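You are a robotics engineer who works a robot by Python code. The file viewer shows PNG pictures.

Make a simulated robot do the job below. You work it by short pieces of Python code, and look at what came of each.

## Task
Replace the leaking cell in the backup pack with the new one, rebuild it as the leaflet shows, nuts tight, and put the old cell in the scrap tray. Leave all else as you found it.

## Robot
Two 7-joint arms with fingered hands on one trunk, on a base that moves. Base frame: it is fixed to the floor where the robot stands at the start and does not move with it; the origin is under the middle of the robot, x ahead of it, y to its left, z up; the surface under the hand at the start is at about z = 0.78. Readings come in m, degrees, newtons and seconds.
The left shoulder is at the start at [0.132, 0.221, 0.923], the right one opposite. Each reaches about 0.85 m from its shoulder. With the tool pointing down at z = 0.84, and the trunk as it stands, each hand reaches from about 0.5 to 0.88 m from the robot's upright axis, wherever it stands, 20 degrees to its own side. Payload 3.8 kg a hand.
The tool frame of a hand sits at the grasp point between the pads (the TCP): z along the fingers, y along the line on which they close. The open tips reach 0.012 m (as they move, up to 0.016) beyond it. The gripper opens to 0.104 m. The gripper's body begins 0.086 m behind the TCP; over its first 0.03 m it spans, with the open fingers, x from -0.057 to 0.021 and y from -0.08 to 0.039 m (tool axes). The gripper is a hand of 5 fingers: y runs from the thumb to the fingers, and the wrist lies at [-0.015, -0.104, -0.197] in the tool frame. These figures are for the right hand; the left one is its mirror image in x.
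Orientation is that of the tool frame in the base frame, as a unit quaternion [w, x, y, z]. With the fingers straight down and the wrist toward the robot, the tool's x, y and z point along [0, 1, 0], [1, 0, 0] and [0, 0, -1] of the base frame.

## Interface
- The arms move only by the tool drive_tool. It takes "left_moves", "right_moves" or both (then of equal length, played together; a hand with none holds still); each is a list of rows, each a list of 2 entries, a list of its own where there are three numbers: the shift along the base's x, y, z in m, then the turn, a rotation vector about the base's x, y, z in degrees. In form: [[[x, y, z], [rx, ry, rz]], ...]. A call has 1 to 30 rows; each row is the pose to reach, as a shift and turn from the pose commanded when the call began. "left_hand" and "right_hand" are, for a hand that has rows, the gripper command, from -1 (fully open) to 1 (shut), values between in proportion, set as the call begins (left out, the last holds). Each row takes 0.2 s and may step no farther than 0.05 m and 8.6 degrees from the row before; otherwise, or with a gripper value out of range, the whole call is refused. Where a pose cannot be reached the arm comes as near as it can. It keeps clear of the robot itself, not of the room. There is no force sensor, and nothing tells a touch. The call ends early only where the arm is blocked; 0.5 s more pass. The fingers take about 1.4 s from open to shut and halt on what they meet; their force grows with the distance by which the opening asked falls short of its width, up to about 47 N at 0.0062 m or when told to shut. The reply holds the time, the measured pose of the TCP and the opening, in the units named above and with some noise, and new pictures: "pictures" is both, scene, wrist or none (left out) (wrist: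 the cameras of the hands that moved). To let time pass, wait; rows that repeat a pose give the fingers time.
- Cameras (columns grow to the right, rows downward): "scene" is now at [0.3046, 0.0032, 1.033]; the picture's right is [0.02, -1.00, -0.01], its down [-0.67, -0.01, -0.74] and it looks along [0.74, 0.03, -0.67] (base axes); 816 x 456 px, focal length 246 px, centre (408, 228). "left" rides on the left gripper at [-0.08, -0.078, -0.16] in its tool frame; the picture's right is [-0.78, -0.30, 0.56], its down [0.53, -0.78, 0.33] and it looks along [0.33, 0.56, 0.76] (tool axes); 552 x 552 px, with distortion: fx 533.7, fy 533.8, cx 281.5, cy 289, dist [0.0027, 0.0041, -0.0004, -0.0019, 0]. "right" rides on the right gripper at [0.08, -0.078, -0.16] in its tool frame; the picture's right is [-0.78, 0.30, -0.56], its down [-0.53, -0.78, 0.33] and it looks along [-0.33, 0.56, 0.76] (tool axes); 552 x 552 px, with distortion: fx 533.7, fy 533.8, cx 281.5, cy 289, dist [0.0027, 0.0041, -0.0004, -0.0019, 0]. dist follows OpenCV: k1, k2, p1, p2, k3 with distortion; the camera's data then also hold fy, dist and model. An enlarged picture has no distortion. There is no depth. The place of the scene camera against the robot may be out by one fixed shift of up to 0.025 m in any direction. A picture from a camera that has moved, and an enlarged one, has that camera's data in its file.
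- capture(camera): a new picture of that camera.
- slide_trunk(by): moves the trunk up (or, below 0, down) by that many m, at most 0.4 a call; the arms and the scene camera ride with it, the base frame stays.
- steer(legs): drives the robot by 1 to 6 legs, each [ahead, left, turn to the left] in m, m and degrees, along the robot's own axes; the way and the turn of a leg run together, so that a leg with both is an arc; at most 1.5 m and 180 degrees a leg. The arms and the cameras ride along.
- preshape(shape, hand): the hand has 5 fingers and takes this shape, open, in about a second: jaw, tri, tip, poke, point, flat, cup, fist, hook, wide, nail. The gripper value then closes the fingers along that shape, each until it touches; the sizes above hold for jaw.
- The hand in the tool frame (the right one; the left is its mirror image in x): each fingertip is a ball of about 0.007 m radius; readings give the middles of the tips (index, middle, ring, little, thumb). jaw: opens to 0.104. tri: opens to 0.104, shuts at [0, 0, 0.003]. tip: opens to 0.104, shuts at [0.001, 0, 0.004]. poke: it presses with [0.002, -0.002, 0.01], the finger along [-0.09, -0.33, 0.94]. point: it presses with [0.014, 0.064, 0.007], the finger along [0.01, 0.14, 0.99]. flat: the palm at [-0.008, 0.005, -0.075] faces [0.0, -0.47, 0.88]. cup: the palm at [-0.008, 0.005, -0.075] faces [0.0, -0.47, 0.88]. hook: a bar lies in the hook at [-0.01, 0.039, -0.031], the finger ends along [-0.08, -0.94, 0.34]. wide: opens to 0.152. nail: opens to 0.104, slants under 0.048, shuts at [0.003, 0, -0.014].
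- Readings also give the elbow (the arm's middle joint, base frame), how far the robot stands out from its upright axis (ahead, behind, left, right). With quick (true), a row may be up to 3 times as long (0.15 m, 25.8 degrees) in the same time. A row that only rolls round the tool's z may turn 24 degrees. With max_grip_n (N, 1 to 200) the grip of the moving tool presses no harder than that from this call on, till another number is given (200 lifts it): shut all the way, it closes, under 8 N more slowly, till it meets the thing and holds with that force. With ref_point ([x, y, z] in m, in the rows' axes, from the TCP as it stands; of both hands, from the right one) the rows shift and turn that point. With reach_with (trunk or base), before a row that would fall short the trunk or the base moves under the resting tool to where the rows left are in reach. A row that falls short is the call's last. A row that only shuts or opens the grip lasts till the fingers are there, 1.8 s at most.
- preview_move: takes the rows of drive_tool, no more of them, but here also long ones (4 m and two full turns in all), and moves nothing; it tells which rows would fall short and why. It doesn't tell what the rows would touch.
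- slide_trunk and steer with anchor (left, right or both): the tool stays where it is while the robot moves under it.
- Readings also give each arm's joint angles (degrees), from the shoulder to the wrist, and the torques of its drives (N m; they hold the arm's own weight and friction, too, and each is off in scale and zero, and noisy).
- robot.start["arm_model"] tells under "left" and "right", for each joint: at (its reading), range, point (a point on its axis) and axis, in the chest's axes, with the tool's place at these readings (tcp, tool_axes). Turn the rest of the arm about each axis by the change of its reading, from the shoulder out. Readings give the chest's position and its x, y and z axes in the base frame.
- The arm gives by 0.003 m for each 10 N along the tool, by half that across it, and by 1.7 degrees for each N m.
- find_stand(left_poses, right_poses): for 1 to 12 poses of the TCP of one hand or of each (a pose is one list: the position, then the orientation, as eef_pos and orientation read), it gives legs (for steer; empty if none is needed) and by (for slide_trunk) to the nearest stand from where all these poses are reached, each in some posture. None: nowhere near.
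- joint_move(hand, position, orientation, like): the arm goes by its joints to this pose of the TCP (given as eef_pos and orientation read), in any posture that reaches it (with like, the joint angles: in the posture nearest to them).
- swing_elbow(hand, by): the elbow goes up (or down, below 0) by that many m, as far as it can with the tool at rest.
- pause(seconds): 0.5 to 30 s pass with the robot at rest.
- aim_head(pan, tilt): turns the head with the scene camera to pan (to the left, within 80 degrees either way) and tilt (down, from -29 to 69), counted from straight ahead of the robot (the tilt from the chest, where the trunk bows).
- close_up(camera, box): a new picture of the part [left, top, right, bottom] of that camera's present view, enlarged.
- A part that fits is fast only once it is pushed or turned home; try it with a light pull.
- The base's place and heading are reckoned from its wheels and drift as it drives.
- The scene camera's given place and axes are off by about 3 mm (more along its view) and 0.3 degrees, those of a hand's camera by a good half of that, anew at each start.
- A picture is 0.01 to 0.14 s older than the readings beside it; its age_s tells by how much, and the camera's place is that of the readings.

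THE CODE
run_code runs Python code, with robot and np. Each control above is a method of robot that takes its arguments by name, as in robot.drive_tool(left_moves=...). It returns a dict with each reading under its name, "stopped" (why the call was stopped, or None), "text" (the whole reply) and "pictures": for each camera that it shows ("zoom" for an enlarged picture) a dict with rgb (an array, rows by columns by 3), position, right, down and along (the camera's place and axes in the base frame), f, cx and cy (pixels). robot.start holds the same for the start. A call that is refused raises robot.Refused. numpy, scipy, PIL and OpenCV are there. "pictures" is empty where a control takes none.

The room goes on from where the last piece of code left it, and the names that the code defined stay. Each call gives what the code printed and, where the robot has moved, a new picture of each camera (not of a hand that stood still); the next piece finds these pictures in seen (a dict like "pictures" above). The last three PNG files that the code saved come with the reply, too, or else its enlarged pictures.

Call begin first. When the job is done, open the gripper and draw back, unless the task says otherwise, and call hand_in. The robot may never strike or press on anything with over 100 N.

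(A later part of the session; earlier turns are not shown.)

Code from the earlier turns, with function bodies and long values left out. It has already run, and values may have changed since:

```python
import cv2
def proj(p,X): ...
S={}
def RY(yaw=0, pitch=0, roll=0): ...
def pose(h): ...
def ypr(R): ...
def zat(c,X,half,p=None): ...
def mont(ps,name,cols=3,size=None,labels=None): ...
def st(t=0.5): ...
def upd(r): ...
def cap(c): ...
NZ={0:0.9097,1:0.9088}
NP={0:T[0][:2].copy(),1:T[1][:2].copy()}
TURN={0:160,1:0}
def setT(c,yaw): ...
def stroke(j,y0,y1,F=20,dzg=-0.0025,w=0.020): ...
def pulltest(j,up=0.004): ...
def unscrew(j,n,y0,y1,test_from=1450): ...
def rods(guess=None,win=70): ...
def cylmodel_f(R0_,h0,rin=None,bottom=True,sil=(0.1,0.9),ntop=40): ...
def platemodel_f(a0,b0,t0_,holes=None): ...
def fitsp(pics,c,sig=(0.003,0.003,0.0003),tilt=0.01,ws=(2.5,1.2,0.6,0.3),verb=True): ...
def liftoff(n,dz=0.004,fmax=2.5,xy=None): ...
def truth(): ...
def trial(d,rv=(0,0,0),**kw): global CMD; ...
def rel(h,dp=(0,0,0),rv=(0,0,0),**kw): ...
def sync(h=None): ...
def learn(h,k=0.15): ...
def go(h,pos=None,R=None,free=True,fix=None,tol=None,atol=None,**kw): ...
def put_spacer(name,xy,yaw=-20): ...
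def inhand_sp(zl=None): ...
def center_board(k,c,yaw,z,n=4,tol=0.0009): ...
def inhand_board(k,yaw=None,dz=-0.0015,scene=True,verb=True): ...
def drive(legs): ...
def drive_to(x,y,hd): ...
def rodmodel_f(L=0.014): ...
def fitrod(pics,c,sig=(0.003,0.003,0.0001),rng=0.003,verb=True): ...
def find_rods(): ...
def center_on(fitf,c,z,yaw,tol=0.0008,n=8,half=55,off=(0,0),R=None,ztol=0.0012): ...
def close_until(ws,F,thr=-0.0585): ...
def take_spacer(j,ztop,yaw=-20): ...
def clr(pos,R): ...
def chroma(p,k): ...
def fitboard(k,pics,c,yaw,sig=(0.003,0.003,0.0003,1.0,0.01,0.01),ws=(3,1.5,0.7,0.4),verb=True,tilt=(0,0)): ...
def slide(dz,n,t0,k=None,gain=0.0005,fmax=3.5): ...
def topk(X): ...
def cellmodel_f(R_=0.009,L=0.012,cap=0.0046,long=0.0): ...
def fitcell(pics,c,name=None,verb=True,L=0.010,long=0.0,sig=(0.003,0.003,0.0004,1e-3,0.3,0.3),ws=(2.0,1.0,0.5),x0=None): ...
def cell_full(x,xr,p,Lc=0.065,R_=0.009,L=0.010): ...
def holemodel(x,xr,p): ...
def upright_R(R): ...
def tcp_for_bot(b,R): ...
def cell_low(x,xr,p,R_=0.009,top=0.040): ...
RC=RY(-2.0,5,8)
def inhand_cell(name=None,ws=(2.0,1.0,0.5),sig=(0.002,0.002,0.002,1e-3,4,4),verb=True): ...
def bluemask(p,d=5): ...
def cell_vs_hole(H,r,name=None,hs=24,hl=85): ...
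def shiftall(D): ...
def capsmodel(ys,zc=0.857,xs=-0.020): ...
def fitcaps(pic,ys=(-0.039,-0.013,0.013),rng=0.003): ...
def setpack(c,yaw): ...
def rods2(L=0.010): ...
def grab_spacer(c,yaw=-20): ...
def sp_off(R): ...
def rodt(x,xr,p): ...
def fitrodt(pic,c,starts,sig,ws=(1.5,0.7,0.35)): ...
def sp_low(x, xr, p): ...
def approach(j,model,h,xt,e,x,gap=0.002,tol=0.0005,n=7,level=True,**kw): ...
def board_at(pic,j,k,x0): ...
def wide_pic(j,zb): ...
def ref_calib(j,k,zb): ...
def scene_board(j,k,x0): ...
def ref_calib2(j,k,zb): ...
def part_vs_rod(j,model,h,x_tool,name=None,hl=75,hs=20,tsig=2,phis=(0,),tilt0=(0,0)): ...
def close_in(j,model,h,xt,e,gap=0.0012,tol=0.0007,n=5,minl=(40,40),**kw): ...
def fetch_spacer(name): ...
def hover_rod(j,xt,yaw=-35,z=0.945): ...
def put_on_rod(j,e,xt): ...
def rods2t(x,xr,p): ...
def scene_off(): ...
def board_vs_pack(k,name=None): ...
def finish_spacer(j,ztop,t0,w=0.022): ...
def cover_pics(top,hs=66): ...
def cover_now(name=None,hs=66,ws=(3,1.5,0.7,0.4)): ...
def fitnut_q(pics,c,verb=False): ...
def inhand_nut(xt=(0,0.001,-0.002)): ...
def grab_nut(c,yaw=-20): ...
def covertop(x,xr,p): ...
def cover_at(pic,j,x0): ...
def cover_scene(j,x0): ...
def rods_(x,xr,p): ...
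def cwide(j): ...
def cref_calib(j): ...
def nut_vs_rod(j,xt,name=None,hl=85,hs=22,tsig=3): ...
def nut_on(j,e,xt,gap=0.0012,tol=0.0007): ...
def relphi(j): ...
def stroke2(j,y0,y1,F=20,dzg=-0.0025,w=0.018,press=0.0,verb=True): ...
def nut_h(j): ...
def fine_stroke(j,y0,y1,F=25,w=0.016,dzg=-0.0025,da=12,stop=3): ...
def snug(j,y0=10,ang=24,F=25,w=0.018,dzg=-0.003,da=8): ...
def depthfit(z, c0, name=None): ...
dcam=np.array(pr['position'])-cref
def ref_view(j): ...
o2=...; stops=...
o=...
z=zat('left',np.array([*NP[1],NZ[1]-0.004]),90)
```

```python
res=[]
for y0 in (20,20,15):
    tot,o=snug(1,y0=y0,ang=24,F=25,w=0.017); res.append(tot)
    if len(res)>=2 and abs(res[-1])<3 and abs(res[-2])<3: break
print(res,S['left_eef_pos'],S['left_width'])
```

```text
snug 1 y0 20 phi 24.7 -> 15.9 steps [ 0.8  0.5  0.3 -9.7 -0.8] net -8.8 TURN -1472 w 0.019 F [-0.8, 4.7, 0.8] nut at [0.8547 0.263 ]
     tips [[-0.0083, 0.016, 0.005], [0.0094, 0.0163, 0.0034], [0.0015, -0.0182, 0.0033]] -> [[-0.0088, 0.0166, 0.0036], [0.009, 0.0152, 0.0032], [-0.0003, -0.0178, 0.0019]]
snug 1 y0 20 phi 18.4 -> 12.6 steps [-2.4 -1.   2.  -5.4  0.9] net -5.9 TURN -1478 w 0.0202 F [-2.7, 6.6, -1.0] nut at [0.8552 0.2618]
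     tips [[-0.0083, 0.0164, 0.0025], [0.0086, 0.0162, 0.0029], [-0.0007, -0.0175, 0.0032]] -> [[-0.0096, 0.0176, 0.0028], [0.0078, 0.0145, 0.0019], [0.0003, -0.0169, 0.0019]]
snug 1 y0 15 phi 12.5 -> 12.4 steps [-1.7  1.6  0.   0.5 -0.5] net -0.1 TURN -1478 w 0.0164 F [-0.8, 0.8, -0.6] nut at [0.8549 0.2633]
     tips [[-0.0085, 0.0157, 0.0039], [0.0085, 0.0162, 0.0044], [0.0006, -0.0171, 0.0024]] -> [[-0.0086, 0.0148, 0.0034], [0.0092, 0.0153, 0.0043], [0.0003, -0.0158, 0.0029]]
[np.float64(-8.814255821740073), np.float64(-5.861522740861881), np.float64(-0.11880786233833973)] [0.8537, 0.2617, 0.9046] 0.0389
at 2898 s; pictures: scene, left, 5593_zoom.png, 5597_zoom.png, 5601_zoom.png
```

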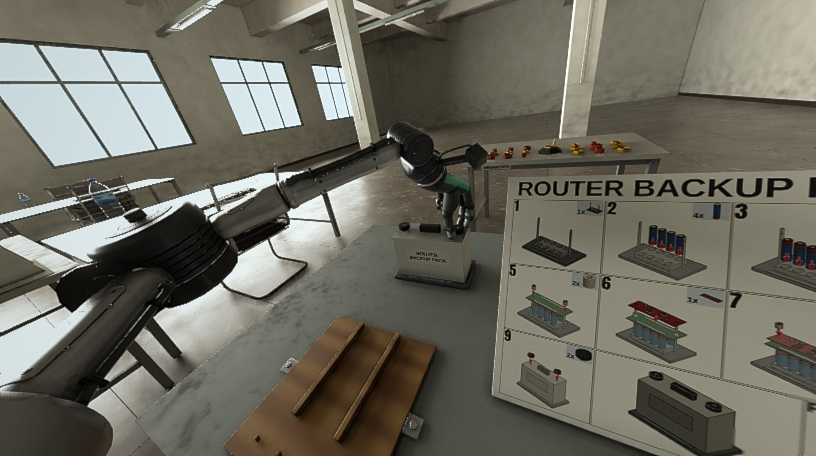

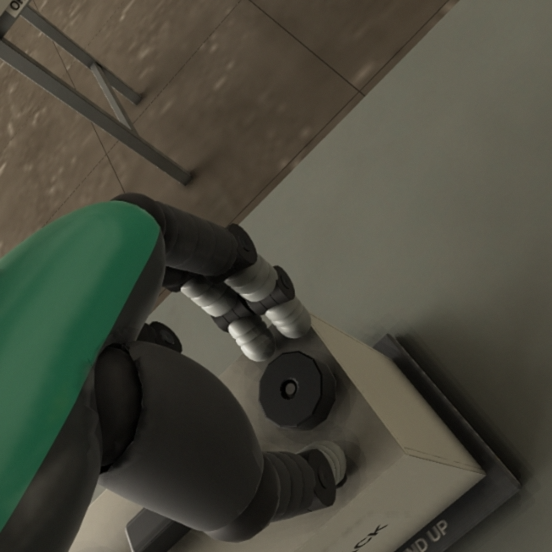

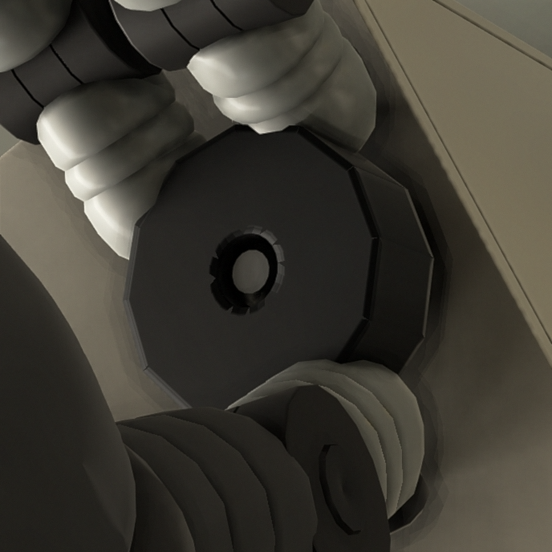

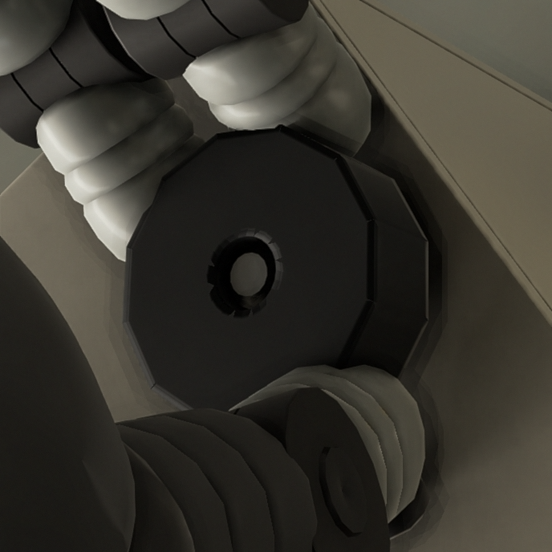

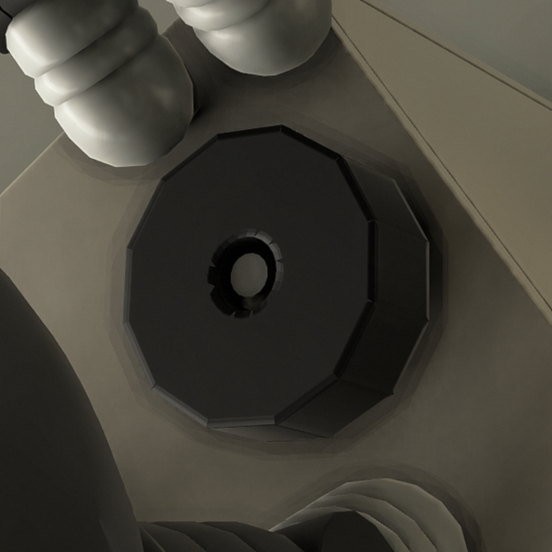

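```python
res=[]
for y0,ang,w in ((20,32,0.017),(10,32,0.017),(25,32,0.016)):
    tot,o=snug(1,y0=y0,ang=ang,F=25,w=w); res.append(tot)
print(res,S['left_eef_pos'],S['left_width'])
z=zat('left',np.array([*NP[1],NZ[1]-0.004]),90); mont([z],'a.png')
```

```text
snug 1 y0 20 phi 12.8 -> 10.7 steps [-0.6 -1.4 -1.1  0.1  0.3  0.6] net -2.1 TURN -1481 w 0.0185 F [0.3, 7.3, -0.2] nut at [0.8537 0.262 ]
     tips [[-0.0102, 0.0142, 0.0025], [0.0078, 0.0166, 0.0028], [-0.0007, -0.018, 0.0032]] -> [[-0.0095, 0.0177, 0.0043], [0.0104, 0.0129, 0.0012], [0.0002, -0.0171, 0.0023]]
snug 1 y0 10 phi 10.8 -> 4.2 steps [-1.1  1.1  0.2 -5.8 -3.5  2.5] net -6.6 TURN -1487 w 0.0185 F [-2.7, 5.6, 0.5] nut at [0.8551 0.2613]
     tips [[-0.0083, 0.0169, 0.0037], [0.01, 0.0157, 0.0027], [-0.0005, -0.0184, 0.0022]] -> [[-0.0086, 0.0175, 0.0041], [0.009, 0.0138, 0.0032], [-0.0002, -0.0191, 0.0031]]
snug 1 y0 25 phi 3.8 -> 12.3 steps [  0.9  -0.1  -3.1 -12.1  -8.    0.8] net -21.6 TURN -1509 w 0.0185 F [0.9, 5.8, -1.0] nut at [0.8556 0.2638]
     tips [[-0.0089, 0.0184, 0.0046], [0.0103, 0.0159, 0.0032], [-0.0001, -0.0157, 0.0018]] -> [[-0.0095, 0.0182, 0.0048], [0.0096, 0.0158, 0.0043], [0.0001, -0.0157, 0.0022]]
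[np.float64(-2.1400049382376203), np.float64(-6.582889153228141), np.float64(-21.573447290295967)] [0.8515, 0.2607, 0.9054] 0.0401
at 2945 s; pictures: scene, a.png
```

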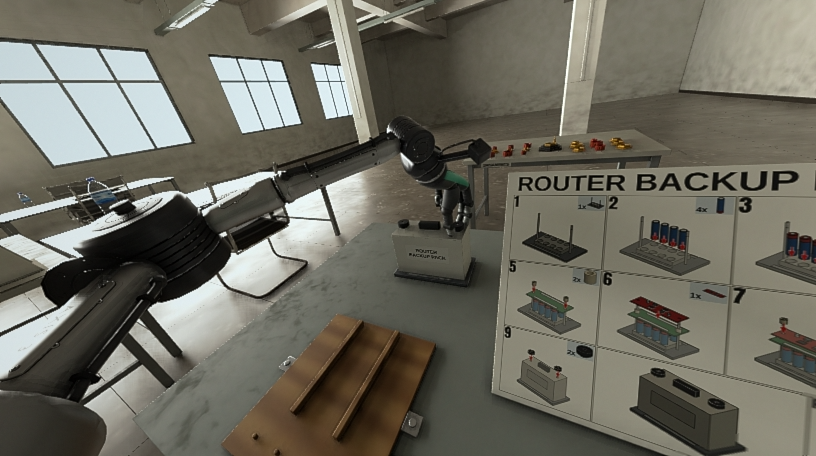

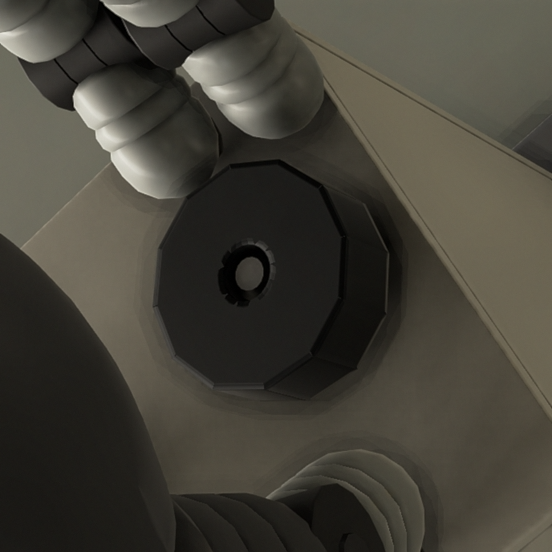

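```python
res=[]
for y0,ang,w in ((25,32,0.016),(25,32,0.016),(30,32,0.016)):
    tot,o=snug(1,y0=y0,ang=ang,F=25,w=w); res.append(tot)
print(res,S['left_eef_pos'],S['left_width'])
z=zat('left',np.array([*NP[1],NZ[1]-0.004]),90); mont([z],'a.png')
```

```text
snug 1 y0 25 phi 11.4 -> 11.6 steps [ 1.  -0.9 -0.4  0.5 -0.6  0.5] net 0.1 TURN -1509 w 0.0171 F [-1.7, 4.8, 0.2] nut at [0.8556 0.2621]
     tips [[-0.0085, 0.0157, 0.0037], [0.0094, 0.0148, 0.0027], [0.0009, -0.0173, 0.0018]] -> [[-0.0092, 0.017, 0.004], [0.0094, 0.0139, 0.003], [-0.001, -0.017, 0.0026]]
snug 1 y0 25 phi 11.1 -> 11.6 steps [ 0.8 -0.6 -0.1 -0.   0.3  0.2] net 0.5 TURN -1508 w 0.0177 F [1.2, 3.9, 0.4] nut at [0.8528 0.2623]
     tips [[-0.0089, 0.0164, 0.0036], [0.0092, 0.0149, 0.0038], [0.0019, -0.016, 0.0028]] -> [[-0.0088, 0.0167, 0.0034], [0.0092, 0.0135, 0.0024], [-0.001, -0.0157, 0.0036]]
snug 1 y0 30 phi 11.1 -> 11.8 steps [ 0.3 -0.5 -0.2  1.3 -0.5  0.4] net 0.7 TURN -1507 w 0.0175 F [-1.7, 2.2, -0.5] nut at [0.8544 0.2627]
     tips [[-0.0087, 0.0148, 0.0038], [0.0088, 0.0145, 0.0025], [0.0008, -0.0158, 0.002]] -> [[-0.0092, 0.016, 0.0044], [0.0088, 0.0148, 0.0041], [-0.0008, -0.0162, 0.0029]]
[np.float64(0.1423866491269763), np.float64(0.4693200551729859), np.float64(0.6599003480513623)] [0.8544, 0.2621, 0.9057] 0.0382
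at 2991 s; pictures: scene, left, a.png
```

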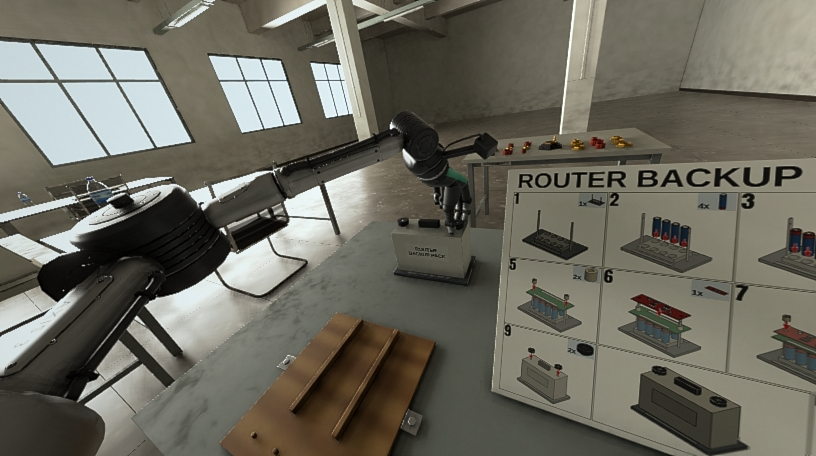

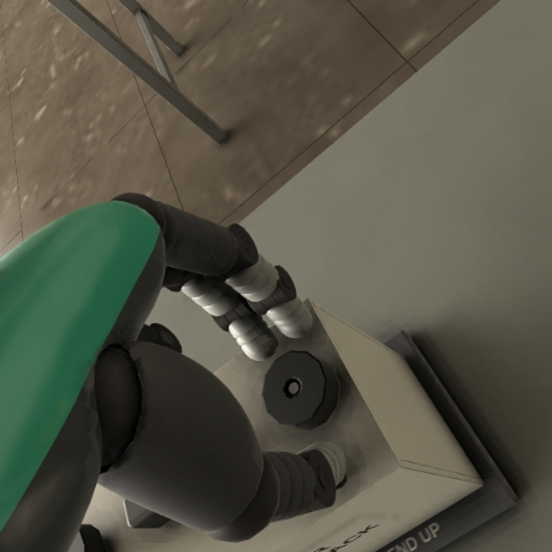

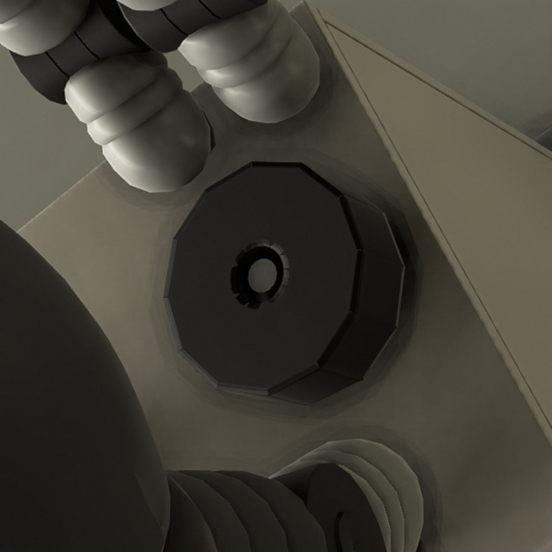

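```python
rel('left',[0,0,0.028],step=0.008); st()
R=RY(-20); tcp=np.r_[NP[1],0.9088]+dcam-R.apply([-0.08,-0.078,-0.16]); print(tcp, clr(tcp,R))
print(pose('left')[0], ypr(pose('left')[1]))
```

```text
[0.805  0.3007 0.9408] (True, (0.117, 'cam'))
[0.8535 0.2617 0.9325] [-1.6207  0.162   0.0023]
at 2993 s; pictures: scene, left
```

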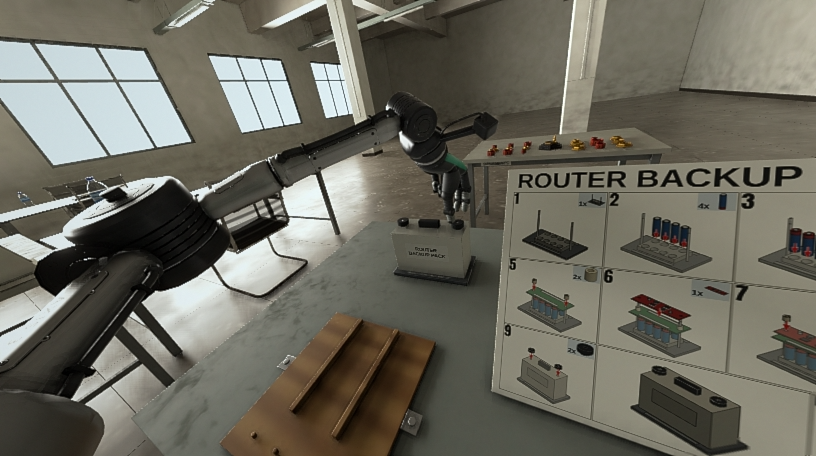

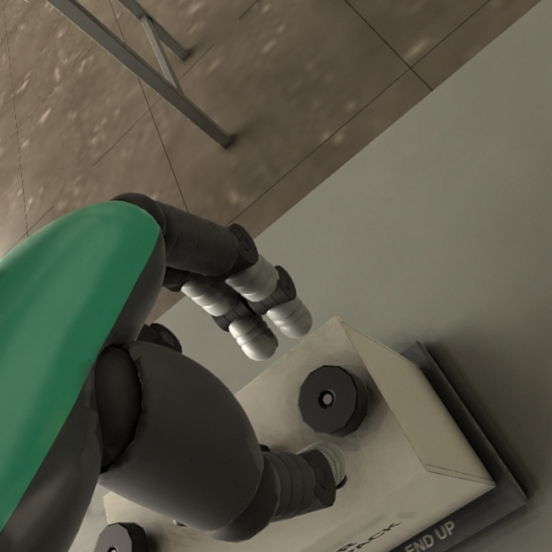

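```python
rel('left',[0,0,0.009]); 
z1=ref_view(1); d1,im1=depthfit(z1,np.r_[NP[1],0.9088])
z1b=zat('left',np.r_[NP[1],0.9088],46); depthfit(z1b,np.r_[NP[1],0.9088])
z0=ref_view(0); d0,im0=depthfit(z0,np.r_[NP[0],0.9088])
z0b=zat('left',np.r_[NP[0],0.9088],46); depthfit(z0b,np.r_[NP[0],0.9088])
mont([z1,z0],'a.png',cols=2)
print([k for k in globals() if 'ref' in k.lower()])
```

```text
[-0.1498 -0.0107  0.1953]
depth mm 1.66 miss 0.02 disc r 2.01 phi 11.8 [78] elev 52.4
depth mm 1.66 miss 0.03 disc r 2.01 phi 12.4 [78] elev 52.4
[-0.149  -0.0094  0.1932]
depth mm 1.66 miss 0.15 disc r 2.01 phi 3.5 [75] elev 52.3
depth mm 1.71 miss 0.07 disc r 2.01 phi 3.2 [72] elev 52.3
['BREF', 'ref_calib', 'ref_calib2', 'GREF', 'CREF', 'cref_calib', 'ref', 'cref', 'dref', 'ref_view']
at 2999 s; pictures: scene, left, a.png
```

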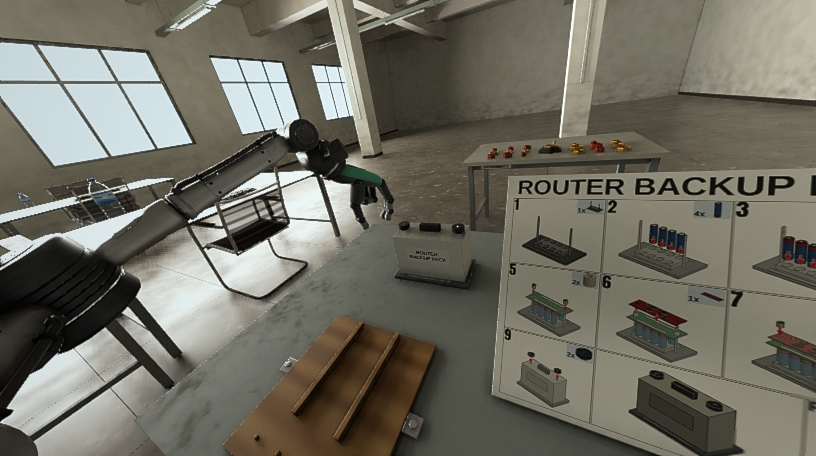

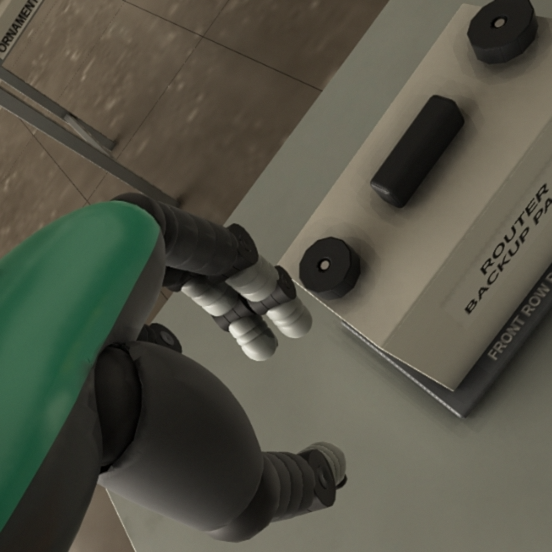

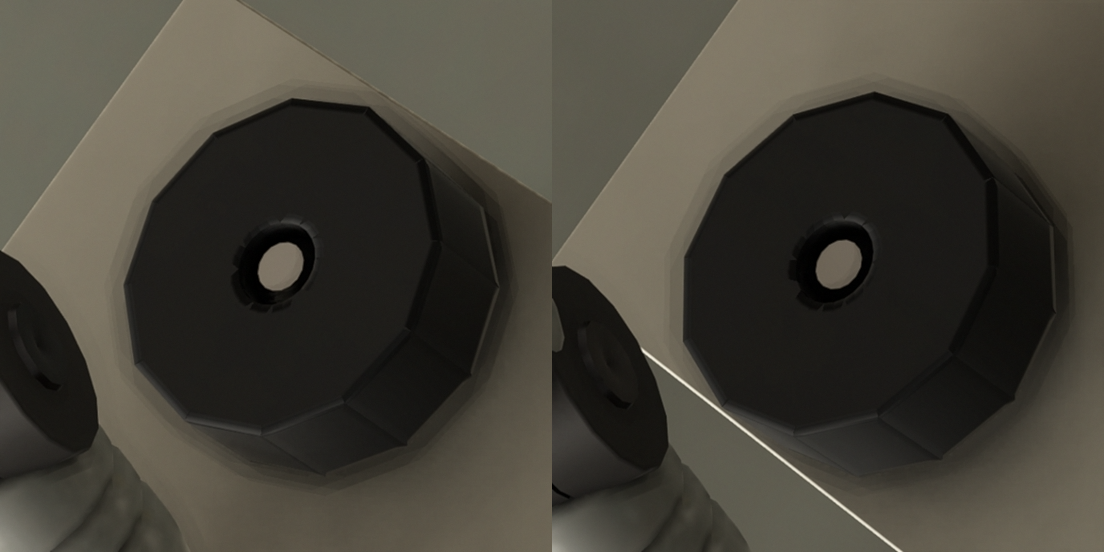

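```python
go('left',[*NP[0],0.937],RY(25),step=0.015)
ph,o=relphi(0); print(ph,o[0],o[2], pose('left')[0])
mont([seen['left']] if False else [cap('left')],'a.png')
```

```text
2.089904402991471 [ 0.8444  0.391   0.9091  2.0899 -0.      0.    ] [69] [0.8452 0.3938 0.936 ]
at 3002 s; pictures: scene, left, a.png
```

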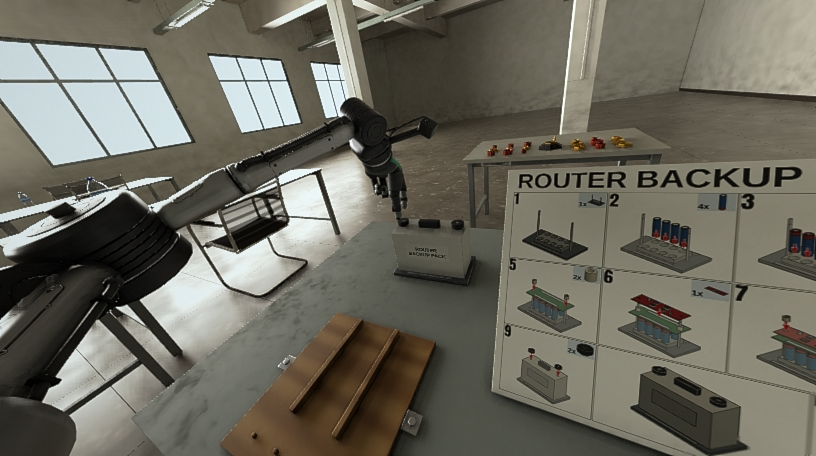

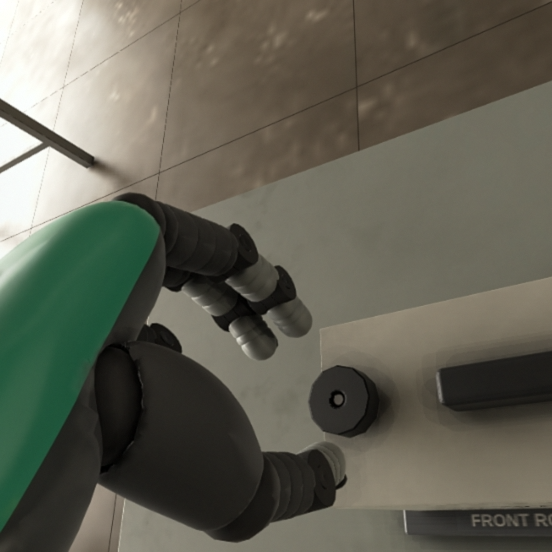

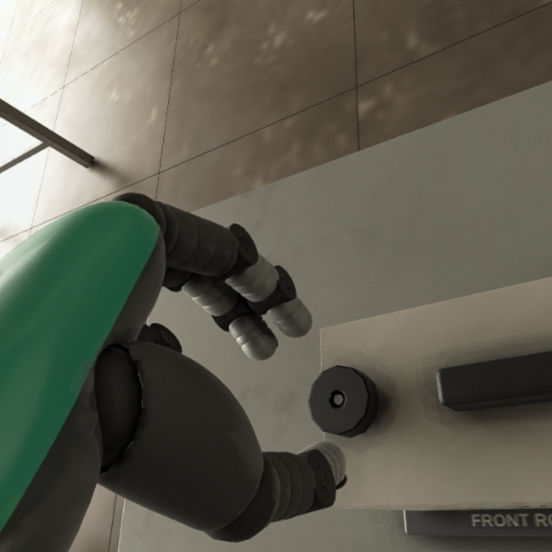

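```python
NP[0]=np.array([0.8442,0.3915])
go('left',[*NP[0],0.916],RY(25),step=0.008)
ph,o=relphi(0); print(o[0][:3],pose('left')[0],S['left_width'])
res=[]
for y0,ang,w in ((25,32,0.016),(25,32,0.016)):
    tot,o=snug(0,y0=y0,ang=ang,F=25,w=w); res.append(tot)
print(res,S['left_eef_pos'],S['left_width'])
z=zat('left',np.array([*NP[0],NZ[0]-0.004]),90); mont([z],'a.png')
```

```text
[0.8438 0.3909 0.9088] [0.8444 0.3927 0.9149] 0.0383
snug 0 y0 25 phi 2.8 -> 11.0 steps [-0.3  1.3 -9.3 -5.7 -6.6 -1.2] net -21.8 TURN -1555 w 0.0186 F [-0.8, 1.7, -3.1] nut at [0.8451 0.3915]
     tips [[-0.0089, 0.0166, 0.0045], [0.0085, 0.0172, 0.0043], [-0.0004, -0.0168, 0.0033]] -> [[-0.0104, 0.0145, 0.0039], [0.0092, 0.0171, 0.0045], [0.0001, -0.017, 0.0032]]
snug 0 y0 25 phi 11.4 -> 2.9 steps [ 2.2 -2.  -3.  -4.  -0.6 -1.1] net -8.5 TURN -1563 w 0.014 F [4.9, 9.8, 1.9] nut at [0.8449 0.3913]
     tips [[-0.009, 0.0173, 0.0037], [0.0091, 0.015, 0.0046], [-0.0016, -0.0172, 0.0032]] -> [[-0.0089, 0.0169, 0.0039], [0.0097, 0.0107, 0.0025], [0.0112, -0.0086, 0.0005]]
[np.float64(-21.753083826259026), np.float64(-8.53078230456544)] [0.8441, 0.392, 0.9059] 0.0384
at 3035 s; pictures: scene, left, a.png
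```

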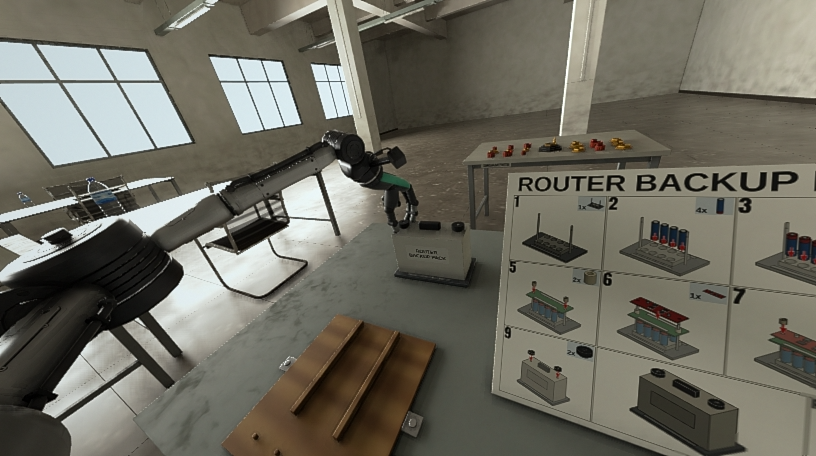

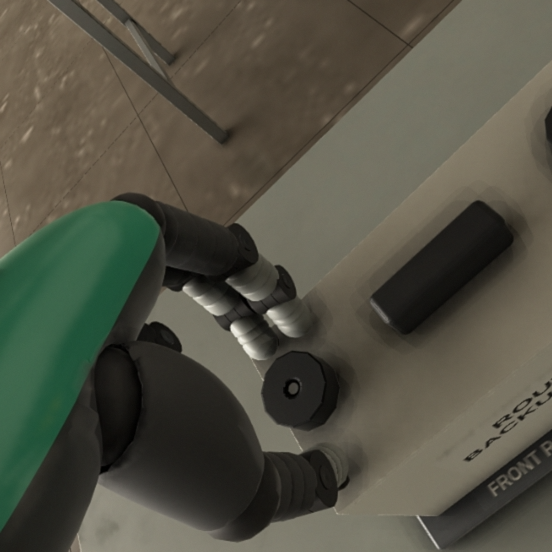

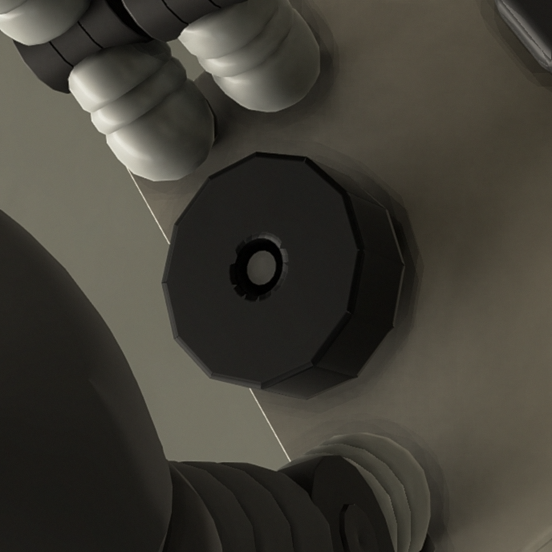

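```python
NP[0]=np.array([0.8446,0.3914])
res=[]
for y0,ang,w in ((25,24,0.017),(35,24,0.017)):
    tot,o=snug(0,y0=y0,ang=ang,F=25,w=w); res.append(tot)
print(res,S['left_eef_pos'],S['left_width'])
z=zat('left',np.array([*NP[0],NZ[0]-0.004]),90); mont([z],'a.png')
```

```text
snug 0 y0 25 phi 3.0 -> 2.3 steps [-0.   1.3 -1.6 -3.8  3.4] net -0.7 TURN -1564 w 0.0206 F [-4.3, 2.2, -1.0] nut at [0.8439 0.391 ]
     tips [[-0.0081, 0.0177, 0.0031], [0.0095, 0.0152, 0.0031], [0.0011, -0.0172, 0.002]] -> [[-0.008, 0.0183, 0.0028], [0.0102, 0.014, 0.0027], [-0.0015, -0.0172, 0.0016]]
snug 0 y0 35 phi 2.7 -> 3.1 steps [-2.   3.8 -7.7  5.8  0.4] net 0.4 TURN -1564 w 0.0197 F [-4.0, 6.9, 2.0] nut at [0.8453 0.3919]
     tips [[-0.0089, 0.0167, 0.004], [0.0089, 0.0164, 0.0027], [-0.0006, -0.0179, 0.0024]] -> [[-0.01, 0.0178, 0.0046], [0.009, 0.0141, 0.0037], [-0.0003, -0.017, 0.0025]]
[np.float64(-0.7316199447935006), np.float64(0.41602791840378117)] [0.8441, 0.3914, 0.9074] 0.0403
at 3060 s; pictures: scene, left, a.png
```

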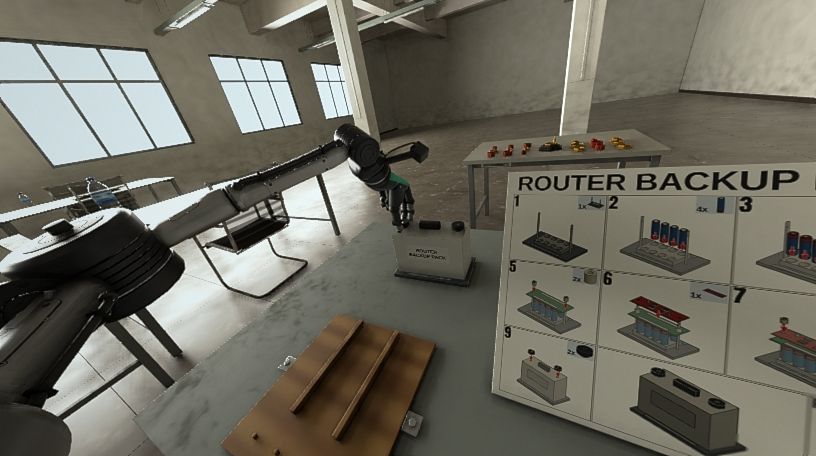

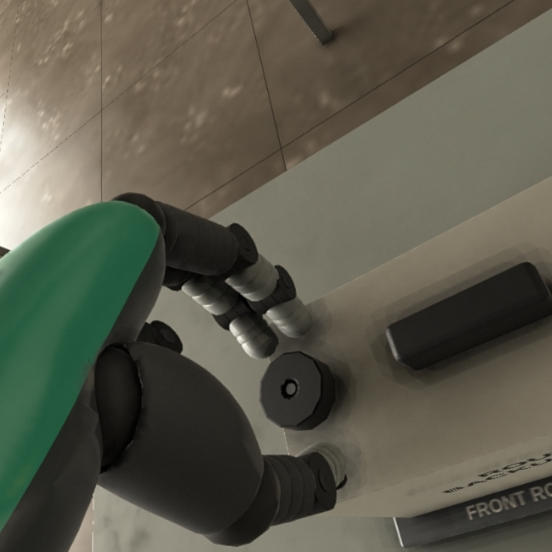

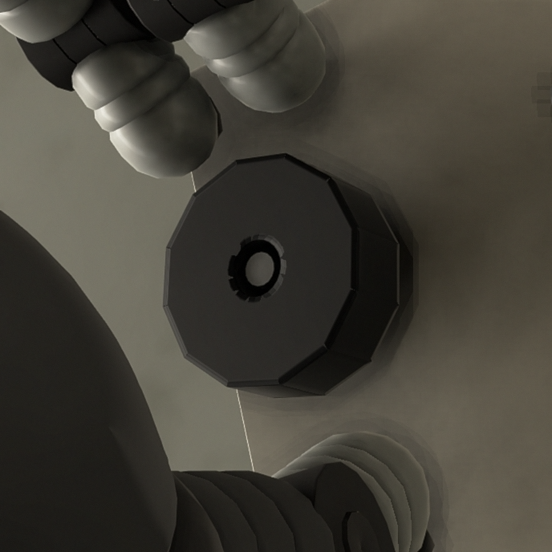

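```python
rel('left',[0,0,0.030],step=0.008); st()
go('left',[*NP[1],0.937],RY(20),step=0.02)
ph,o=relphi(1); print(ph,o[0][:3],o[2],pose('left')[0])
assert np.linalg.norm(o[0][:2]-NP[1])<0.004
go('left',[*NP[1],0.916],RY(20),step=0.008)
res=[]
for y0,ang,w in ((20,32,0.0165),(12,32,0.0165),(28,32,0.0165)):
    tot,o=snug(1,y0=y0,ang=ang,F=25,w=w); res.append(tot)
print(res,S['left_eef_pos'],S['left_width'])
z=zat('left',np.array([*NP[1],NZ[1]-0.004]),90); mont([z],'a.png')
```

```text
11.617820910370304 [0.8535 0.2616 0.9088] [77] [0.8552 0.2596 0.9371]
snug 1 y0 20 phi 11.5 -> 9.9 steps [-0.3  1.4 -1.5 -0.1 -2.2  1. ] net -1.6 TURN -1509 w 0.0182 F [-0.5, 6.9, -0.3] nut at [0.8547 0.262 ]
     tips [[-0.0081, 0.016, 0.0045], [0.0097, 0.0148, 0.0026], [0.0001, -0.0183, 0.0025]] -> [[-0.0099, 0.0168, 0.0039], [0.0088, 0.0119, 0.0025], [0.0079, -0.0132, 0.0006]]
snug 1 y0 12 phi 10.2 -> 28.3 steps [-0.4 -0.9  0.1 -1.7 -8.9 -0. ] net -11.9 TURN -1521 w 0.0193 F [-1.4, 6.7, 0.8] nut at [0.8536 0.2637]
     tips [[-0.0094, 0.0169, 0.0045], [0.009, 0.0161, 0.0022], [0.0002, -0.017, 0.0026]] -> [[-0.0094, 0.0171, 0.004], [0.0091, 0.0153, 0.0026], [-0.001, -0.0174, 0.0029]]
snug 1 y0 28 phi 28.5 -> 28.3 steps [-0.   1.  -1.2  0.  -0. ] net -0.2 TURN -1521 w 0.0179 F [-0.7, 8.8, 1.1] nut at [0.8545 0.2614]
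     tips [[-0.0088, 0.0169, 0.0039], [0.0088, 0.0151, 0.004], [-0.0007, -0.018, 0.0031]] -> [[-0.0096, 0.0175, 0.0043], [0.009, 0.0134, 0.0042], [0.0013, -0.017, 0.0025]]
[np.float64(-1.5655123235124702), np.float64(-11.923713142864276), np.float64(-0.20213164675635653)] [0.8527, 0.2627, 0.9058] 0.0414
at 3109 s; pictures: scene, left, a.png
```

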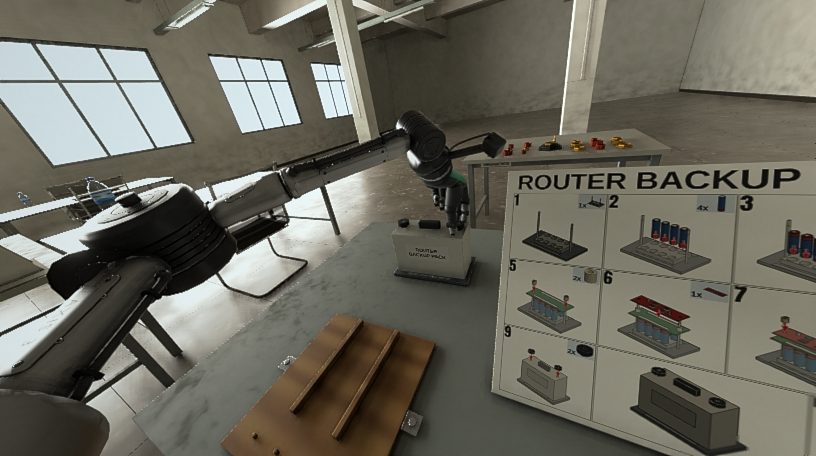

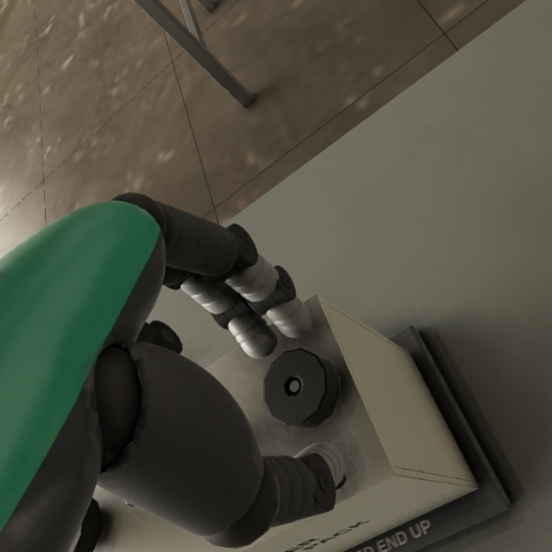

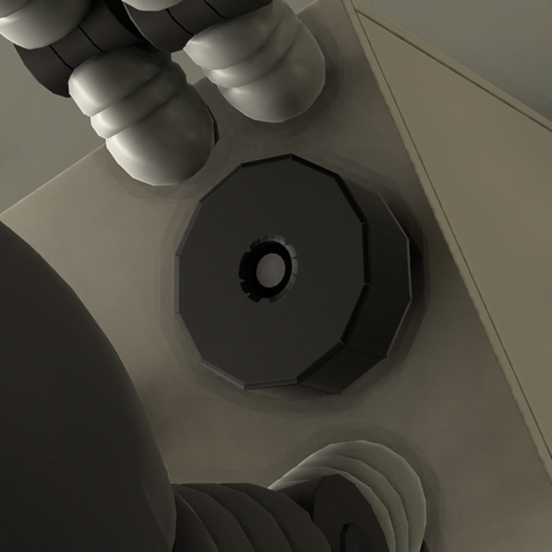

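```python
res=[]
for y0,ang,w in ((5,32,0.0165),(15,32,0.0165)):
    tot,o=snug(1,y0=y0,ang=ang,F=25,w=w); res.append(tot)
print(res,S['left_eef_pos'],S['left_width'])
rel('left',[0,0,0.036],step=0.008); st()
z1=ref_view(1); d1,im1=depthfit(z1,np.r_[NP[1],0.9088])
z0=ref_view(0); d0,im0=depthfit(z0,np.r_[NP[0],0.9088])
mont([z1,z0],'a.png',cols=2)
```

```text
snug 1 y0 5 phi 28.5 -> 28.4 steps [-0.6 -0.3 -0.5 -0.7  1.3  0.7] net -0.2 TURN -1521 w 0.0167 F [4.3, 9.8, 0.6] nut at [0.8536 0.2618]
     tips [[-0.0083, 0.0178, 0.0043], [0.0093, 0.015, 0.0036], [-0.0005, -0.0185, 0.0039]] -> [[-0.0091, 0.0184, 0.0044], [0.0092, 0.0119, 0.0026], [0.0051, -0.0162, 0.0021]]
snug 1 y0 15 phi 28.0 -> 25.1 steps [ 0.5 -0.8  0.   0.8 -4.3  0.9] net -2.9 TURN -1524 w 0.0193 F [1.5, 7.4, 0.5] nut at [0.8544 0.2621]
     tips [[-0.009, 0.0162, 0.0025], [0.0085, 0.0161, 0.0033], [0.0012, -0.0171, 0.0019]] -> [[-0.0076, 0.0183, 0.0043], [0.0094, 0.0134, 0.0035], [0.0008, -0.0172, 0.0016]]
[np.float64(-0.15260259649569008), np.float64(-2.9047633888941107)] [0.8529, 0.2618, 0.9065] 0.0412
[-0.1489 -0.0098  0.1963]
depth mm 1.65 miss 0.07 disc r 2.01 phi 25.4 [75] elev 52.8
[-0.1483 -0.0076  0.1944]
depth mm 1.62 miss 0.12 disc r 2.01 phi 2.9 [69] elev 52.8
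at 3150 s; pictures: scene, left, a.png
```

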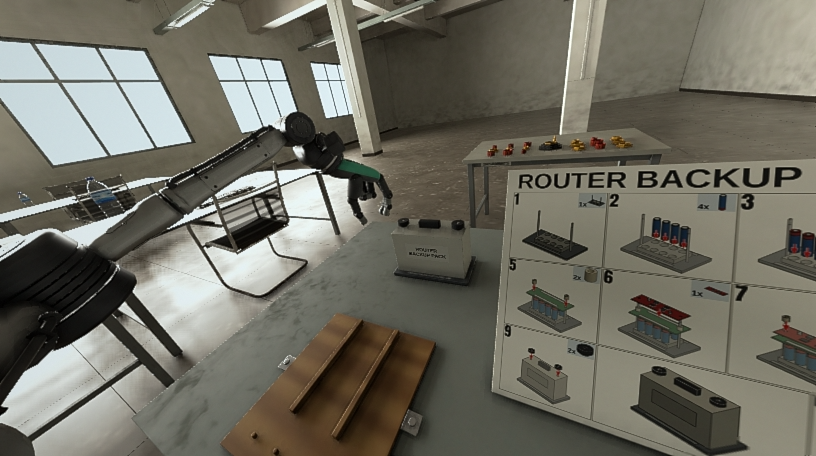

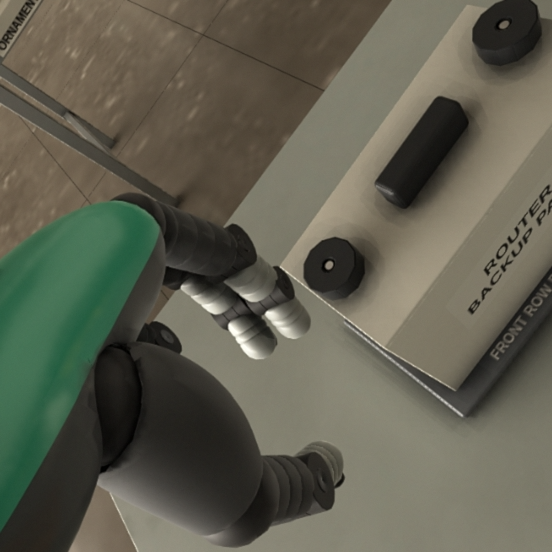

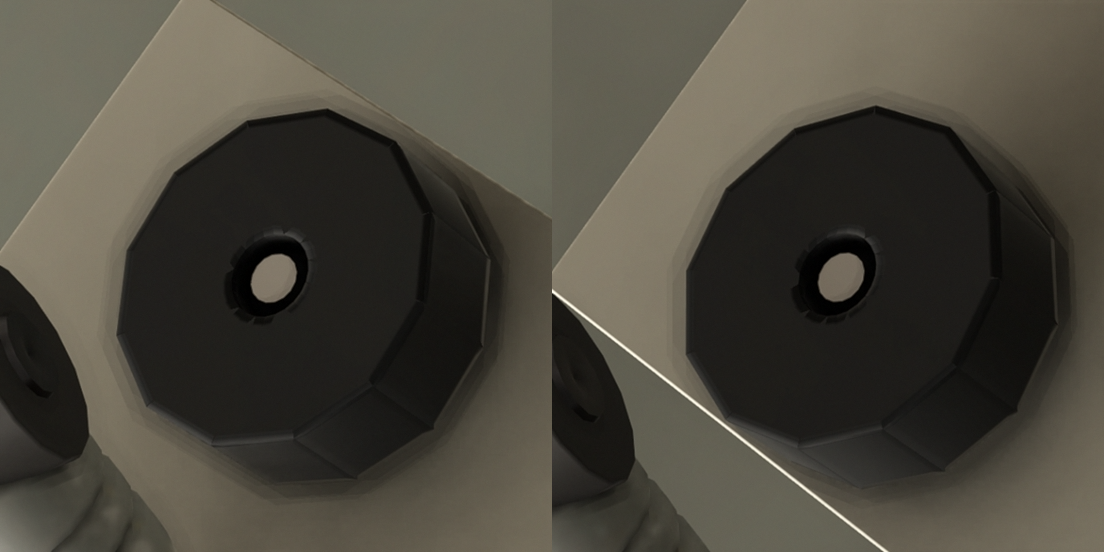

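```python
go('left',[0.79,0.42,0.99],RY(-10),step=0.02)
print(S['robot x, y, heading'], S['left_eef_pos'], S['right_eef_pos'])
print({k:v for k,v in S.items() if 'stand' in k or 'out' in k or 'chest' in k})
drive_to(-0.09,0.05,0)
r=upd(robot.aim_head(pan=0,tilt=20)); 
print(S['left_eef_pos'], S['right_eef_pos'], ypr(RC))
```

```text
[0.1565, 0.0526, -0.4] [0.7906, 0.4182, 0.9903] [0.4965, -0.5516, 1.0476]
{'stands out': [0.696, 0.355, 0.537, 0.707], 'chest position': [0.2202, 0.0498, 1.0146], 'chest axes': [[0.9464, -0.0092, -0.3228], [0.0097, 1.0, 0.0001], [0.3228, -0.0032, 0.9465]], "right joints allow a turn about the tool's z of": [180.0, -40.0], "left joints allow a turn about the tool's z of": [70.0, -130.0], 'right hand out of reach, approached as far as the arm can': 'row 5 (row 5: joint 1, 6 at its end (1 is at the shoulder); short by 0.027 m and 6.0 degrees)'}
base [-0.0822  0.0481 -0.3   ]
[0.5485, 0.4173, 0.9903] [0.2588, -0.5539, 1.0471] [-2.  5.  8.]
at 3155 s; pictures: scene, right, left
```

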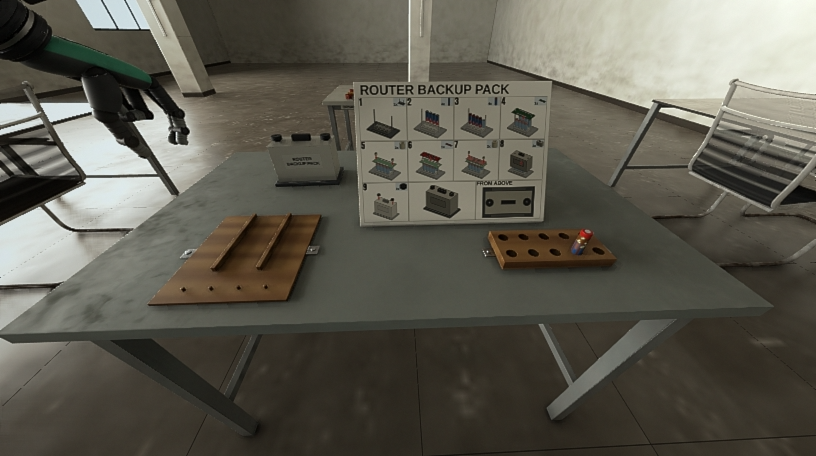

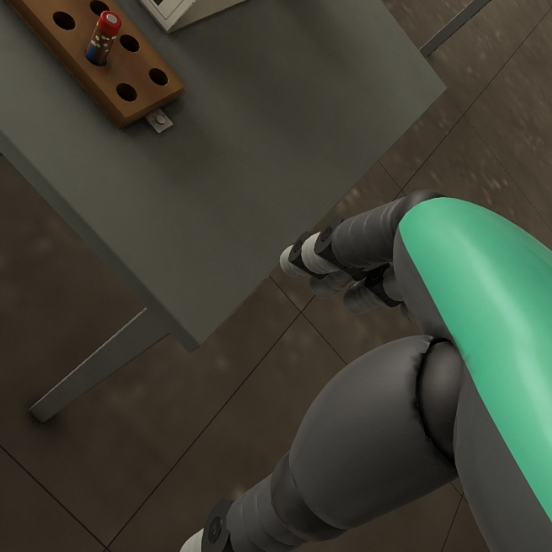

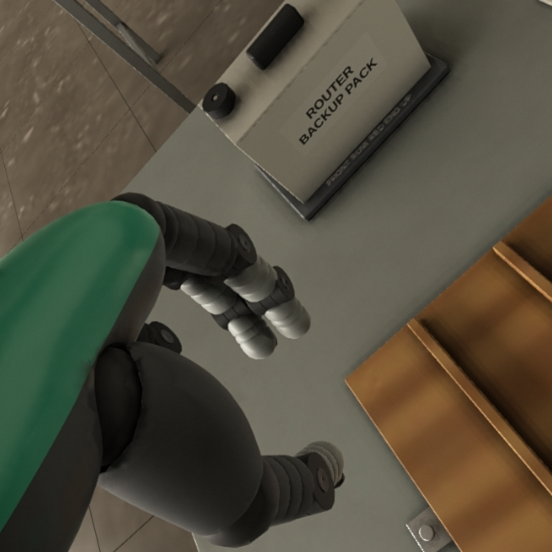

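```python
ps=[]
for pan in (-45,-80):
    r=upd(robot.aim_head(pan=pan,tilt=12)); ps.append(r['pictures']['scene'])
def grid(p,xs,ys,z=0):
    im=np.ascontiguousarray(p['rgb']).copy()
    for x in xs:
        for y in ys:
            X=np.array([x,y,z])
            if (X-p['position'])@p['along']<0.2: continue
            u,v=proj(p,X)[0]
            if 0<u<im.shape[1] and 0<v<im.shape[0]:
                cv2.circle(im,(int(u),int(v)),2,(255,255,0),-1); cv2.putText(im,'%.1f,%.1f'%(x,y),(int(u)+3,int(v)),0,0.33,(255,255,0),1)
    return im
mont([cv2.resize(grid(p,np.arange(-1,2.6,0.5),np.arange(-2.5,-0.4,0.5)),None,fx=1.6,fy=1.6) for p in ps],'a.png',cols=1)
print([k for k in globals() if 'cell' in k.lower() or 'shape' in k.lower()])
print(S.keys())
```

```text
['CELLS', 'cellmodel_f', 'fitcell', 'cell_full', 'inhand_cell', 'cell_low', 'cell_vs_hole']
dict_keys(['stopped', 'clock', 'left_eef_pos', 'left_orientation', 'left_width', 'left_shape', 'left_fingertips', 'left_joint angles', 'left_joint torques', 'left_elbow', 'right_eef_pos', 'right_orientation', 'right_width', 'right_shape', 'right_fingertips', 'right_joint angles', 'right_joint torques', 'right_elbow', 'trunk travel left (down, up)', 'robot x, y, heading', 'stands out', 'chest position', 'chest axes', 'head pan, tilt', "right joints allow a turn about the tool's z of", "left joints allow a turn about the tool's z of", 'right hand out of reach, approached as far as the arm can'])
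at 3158 s; pictures: scene, a.png
```

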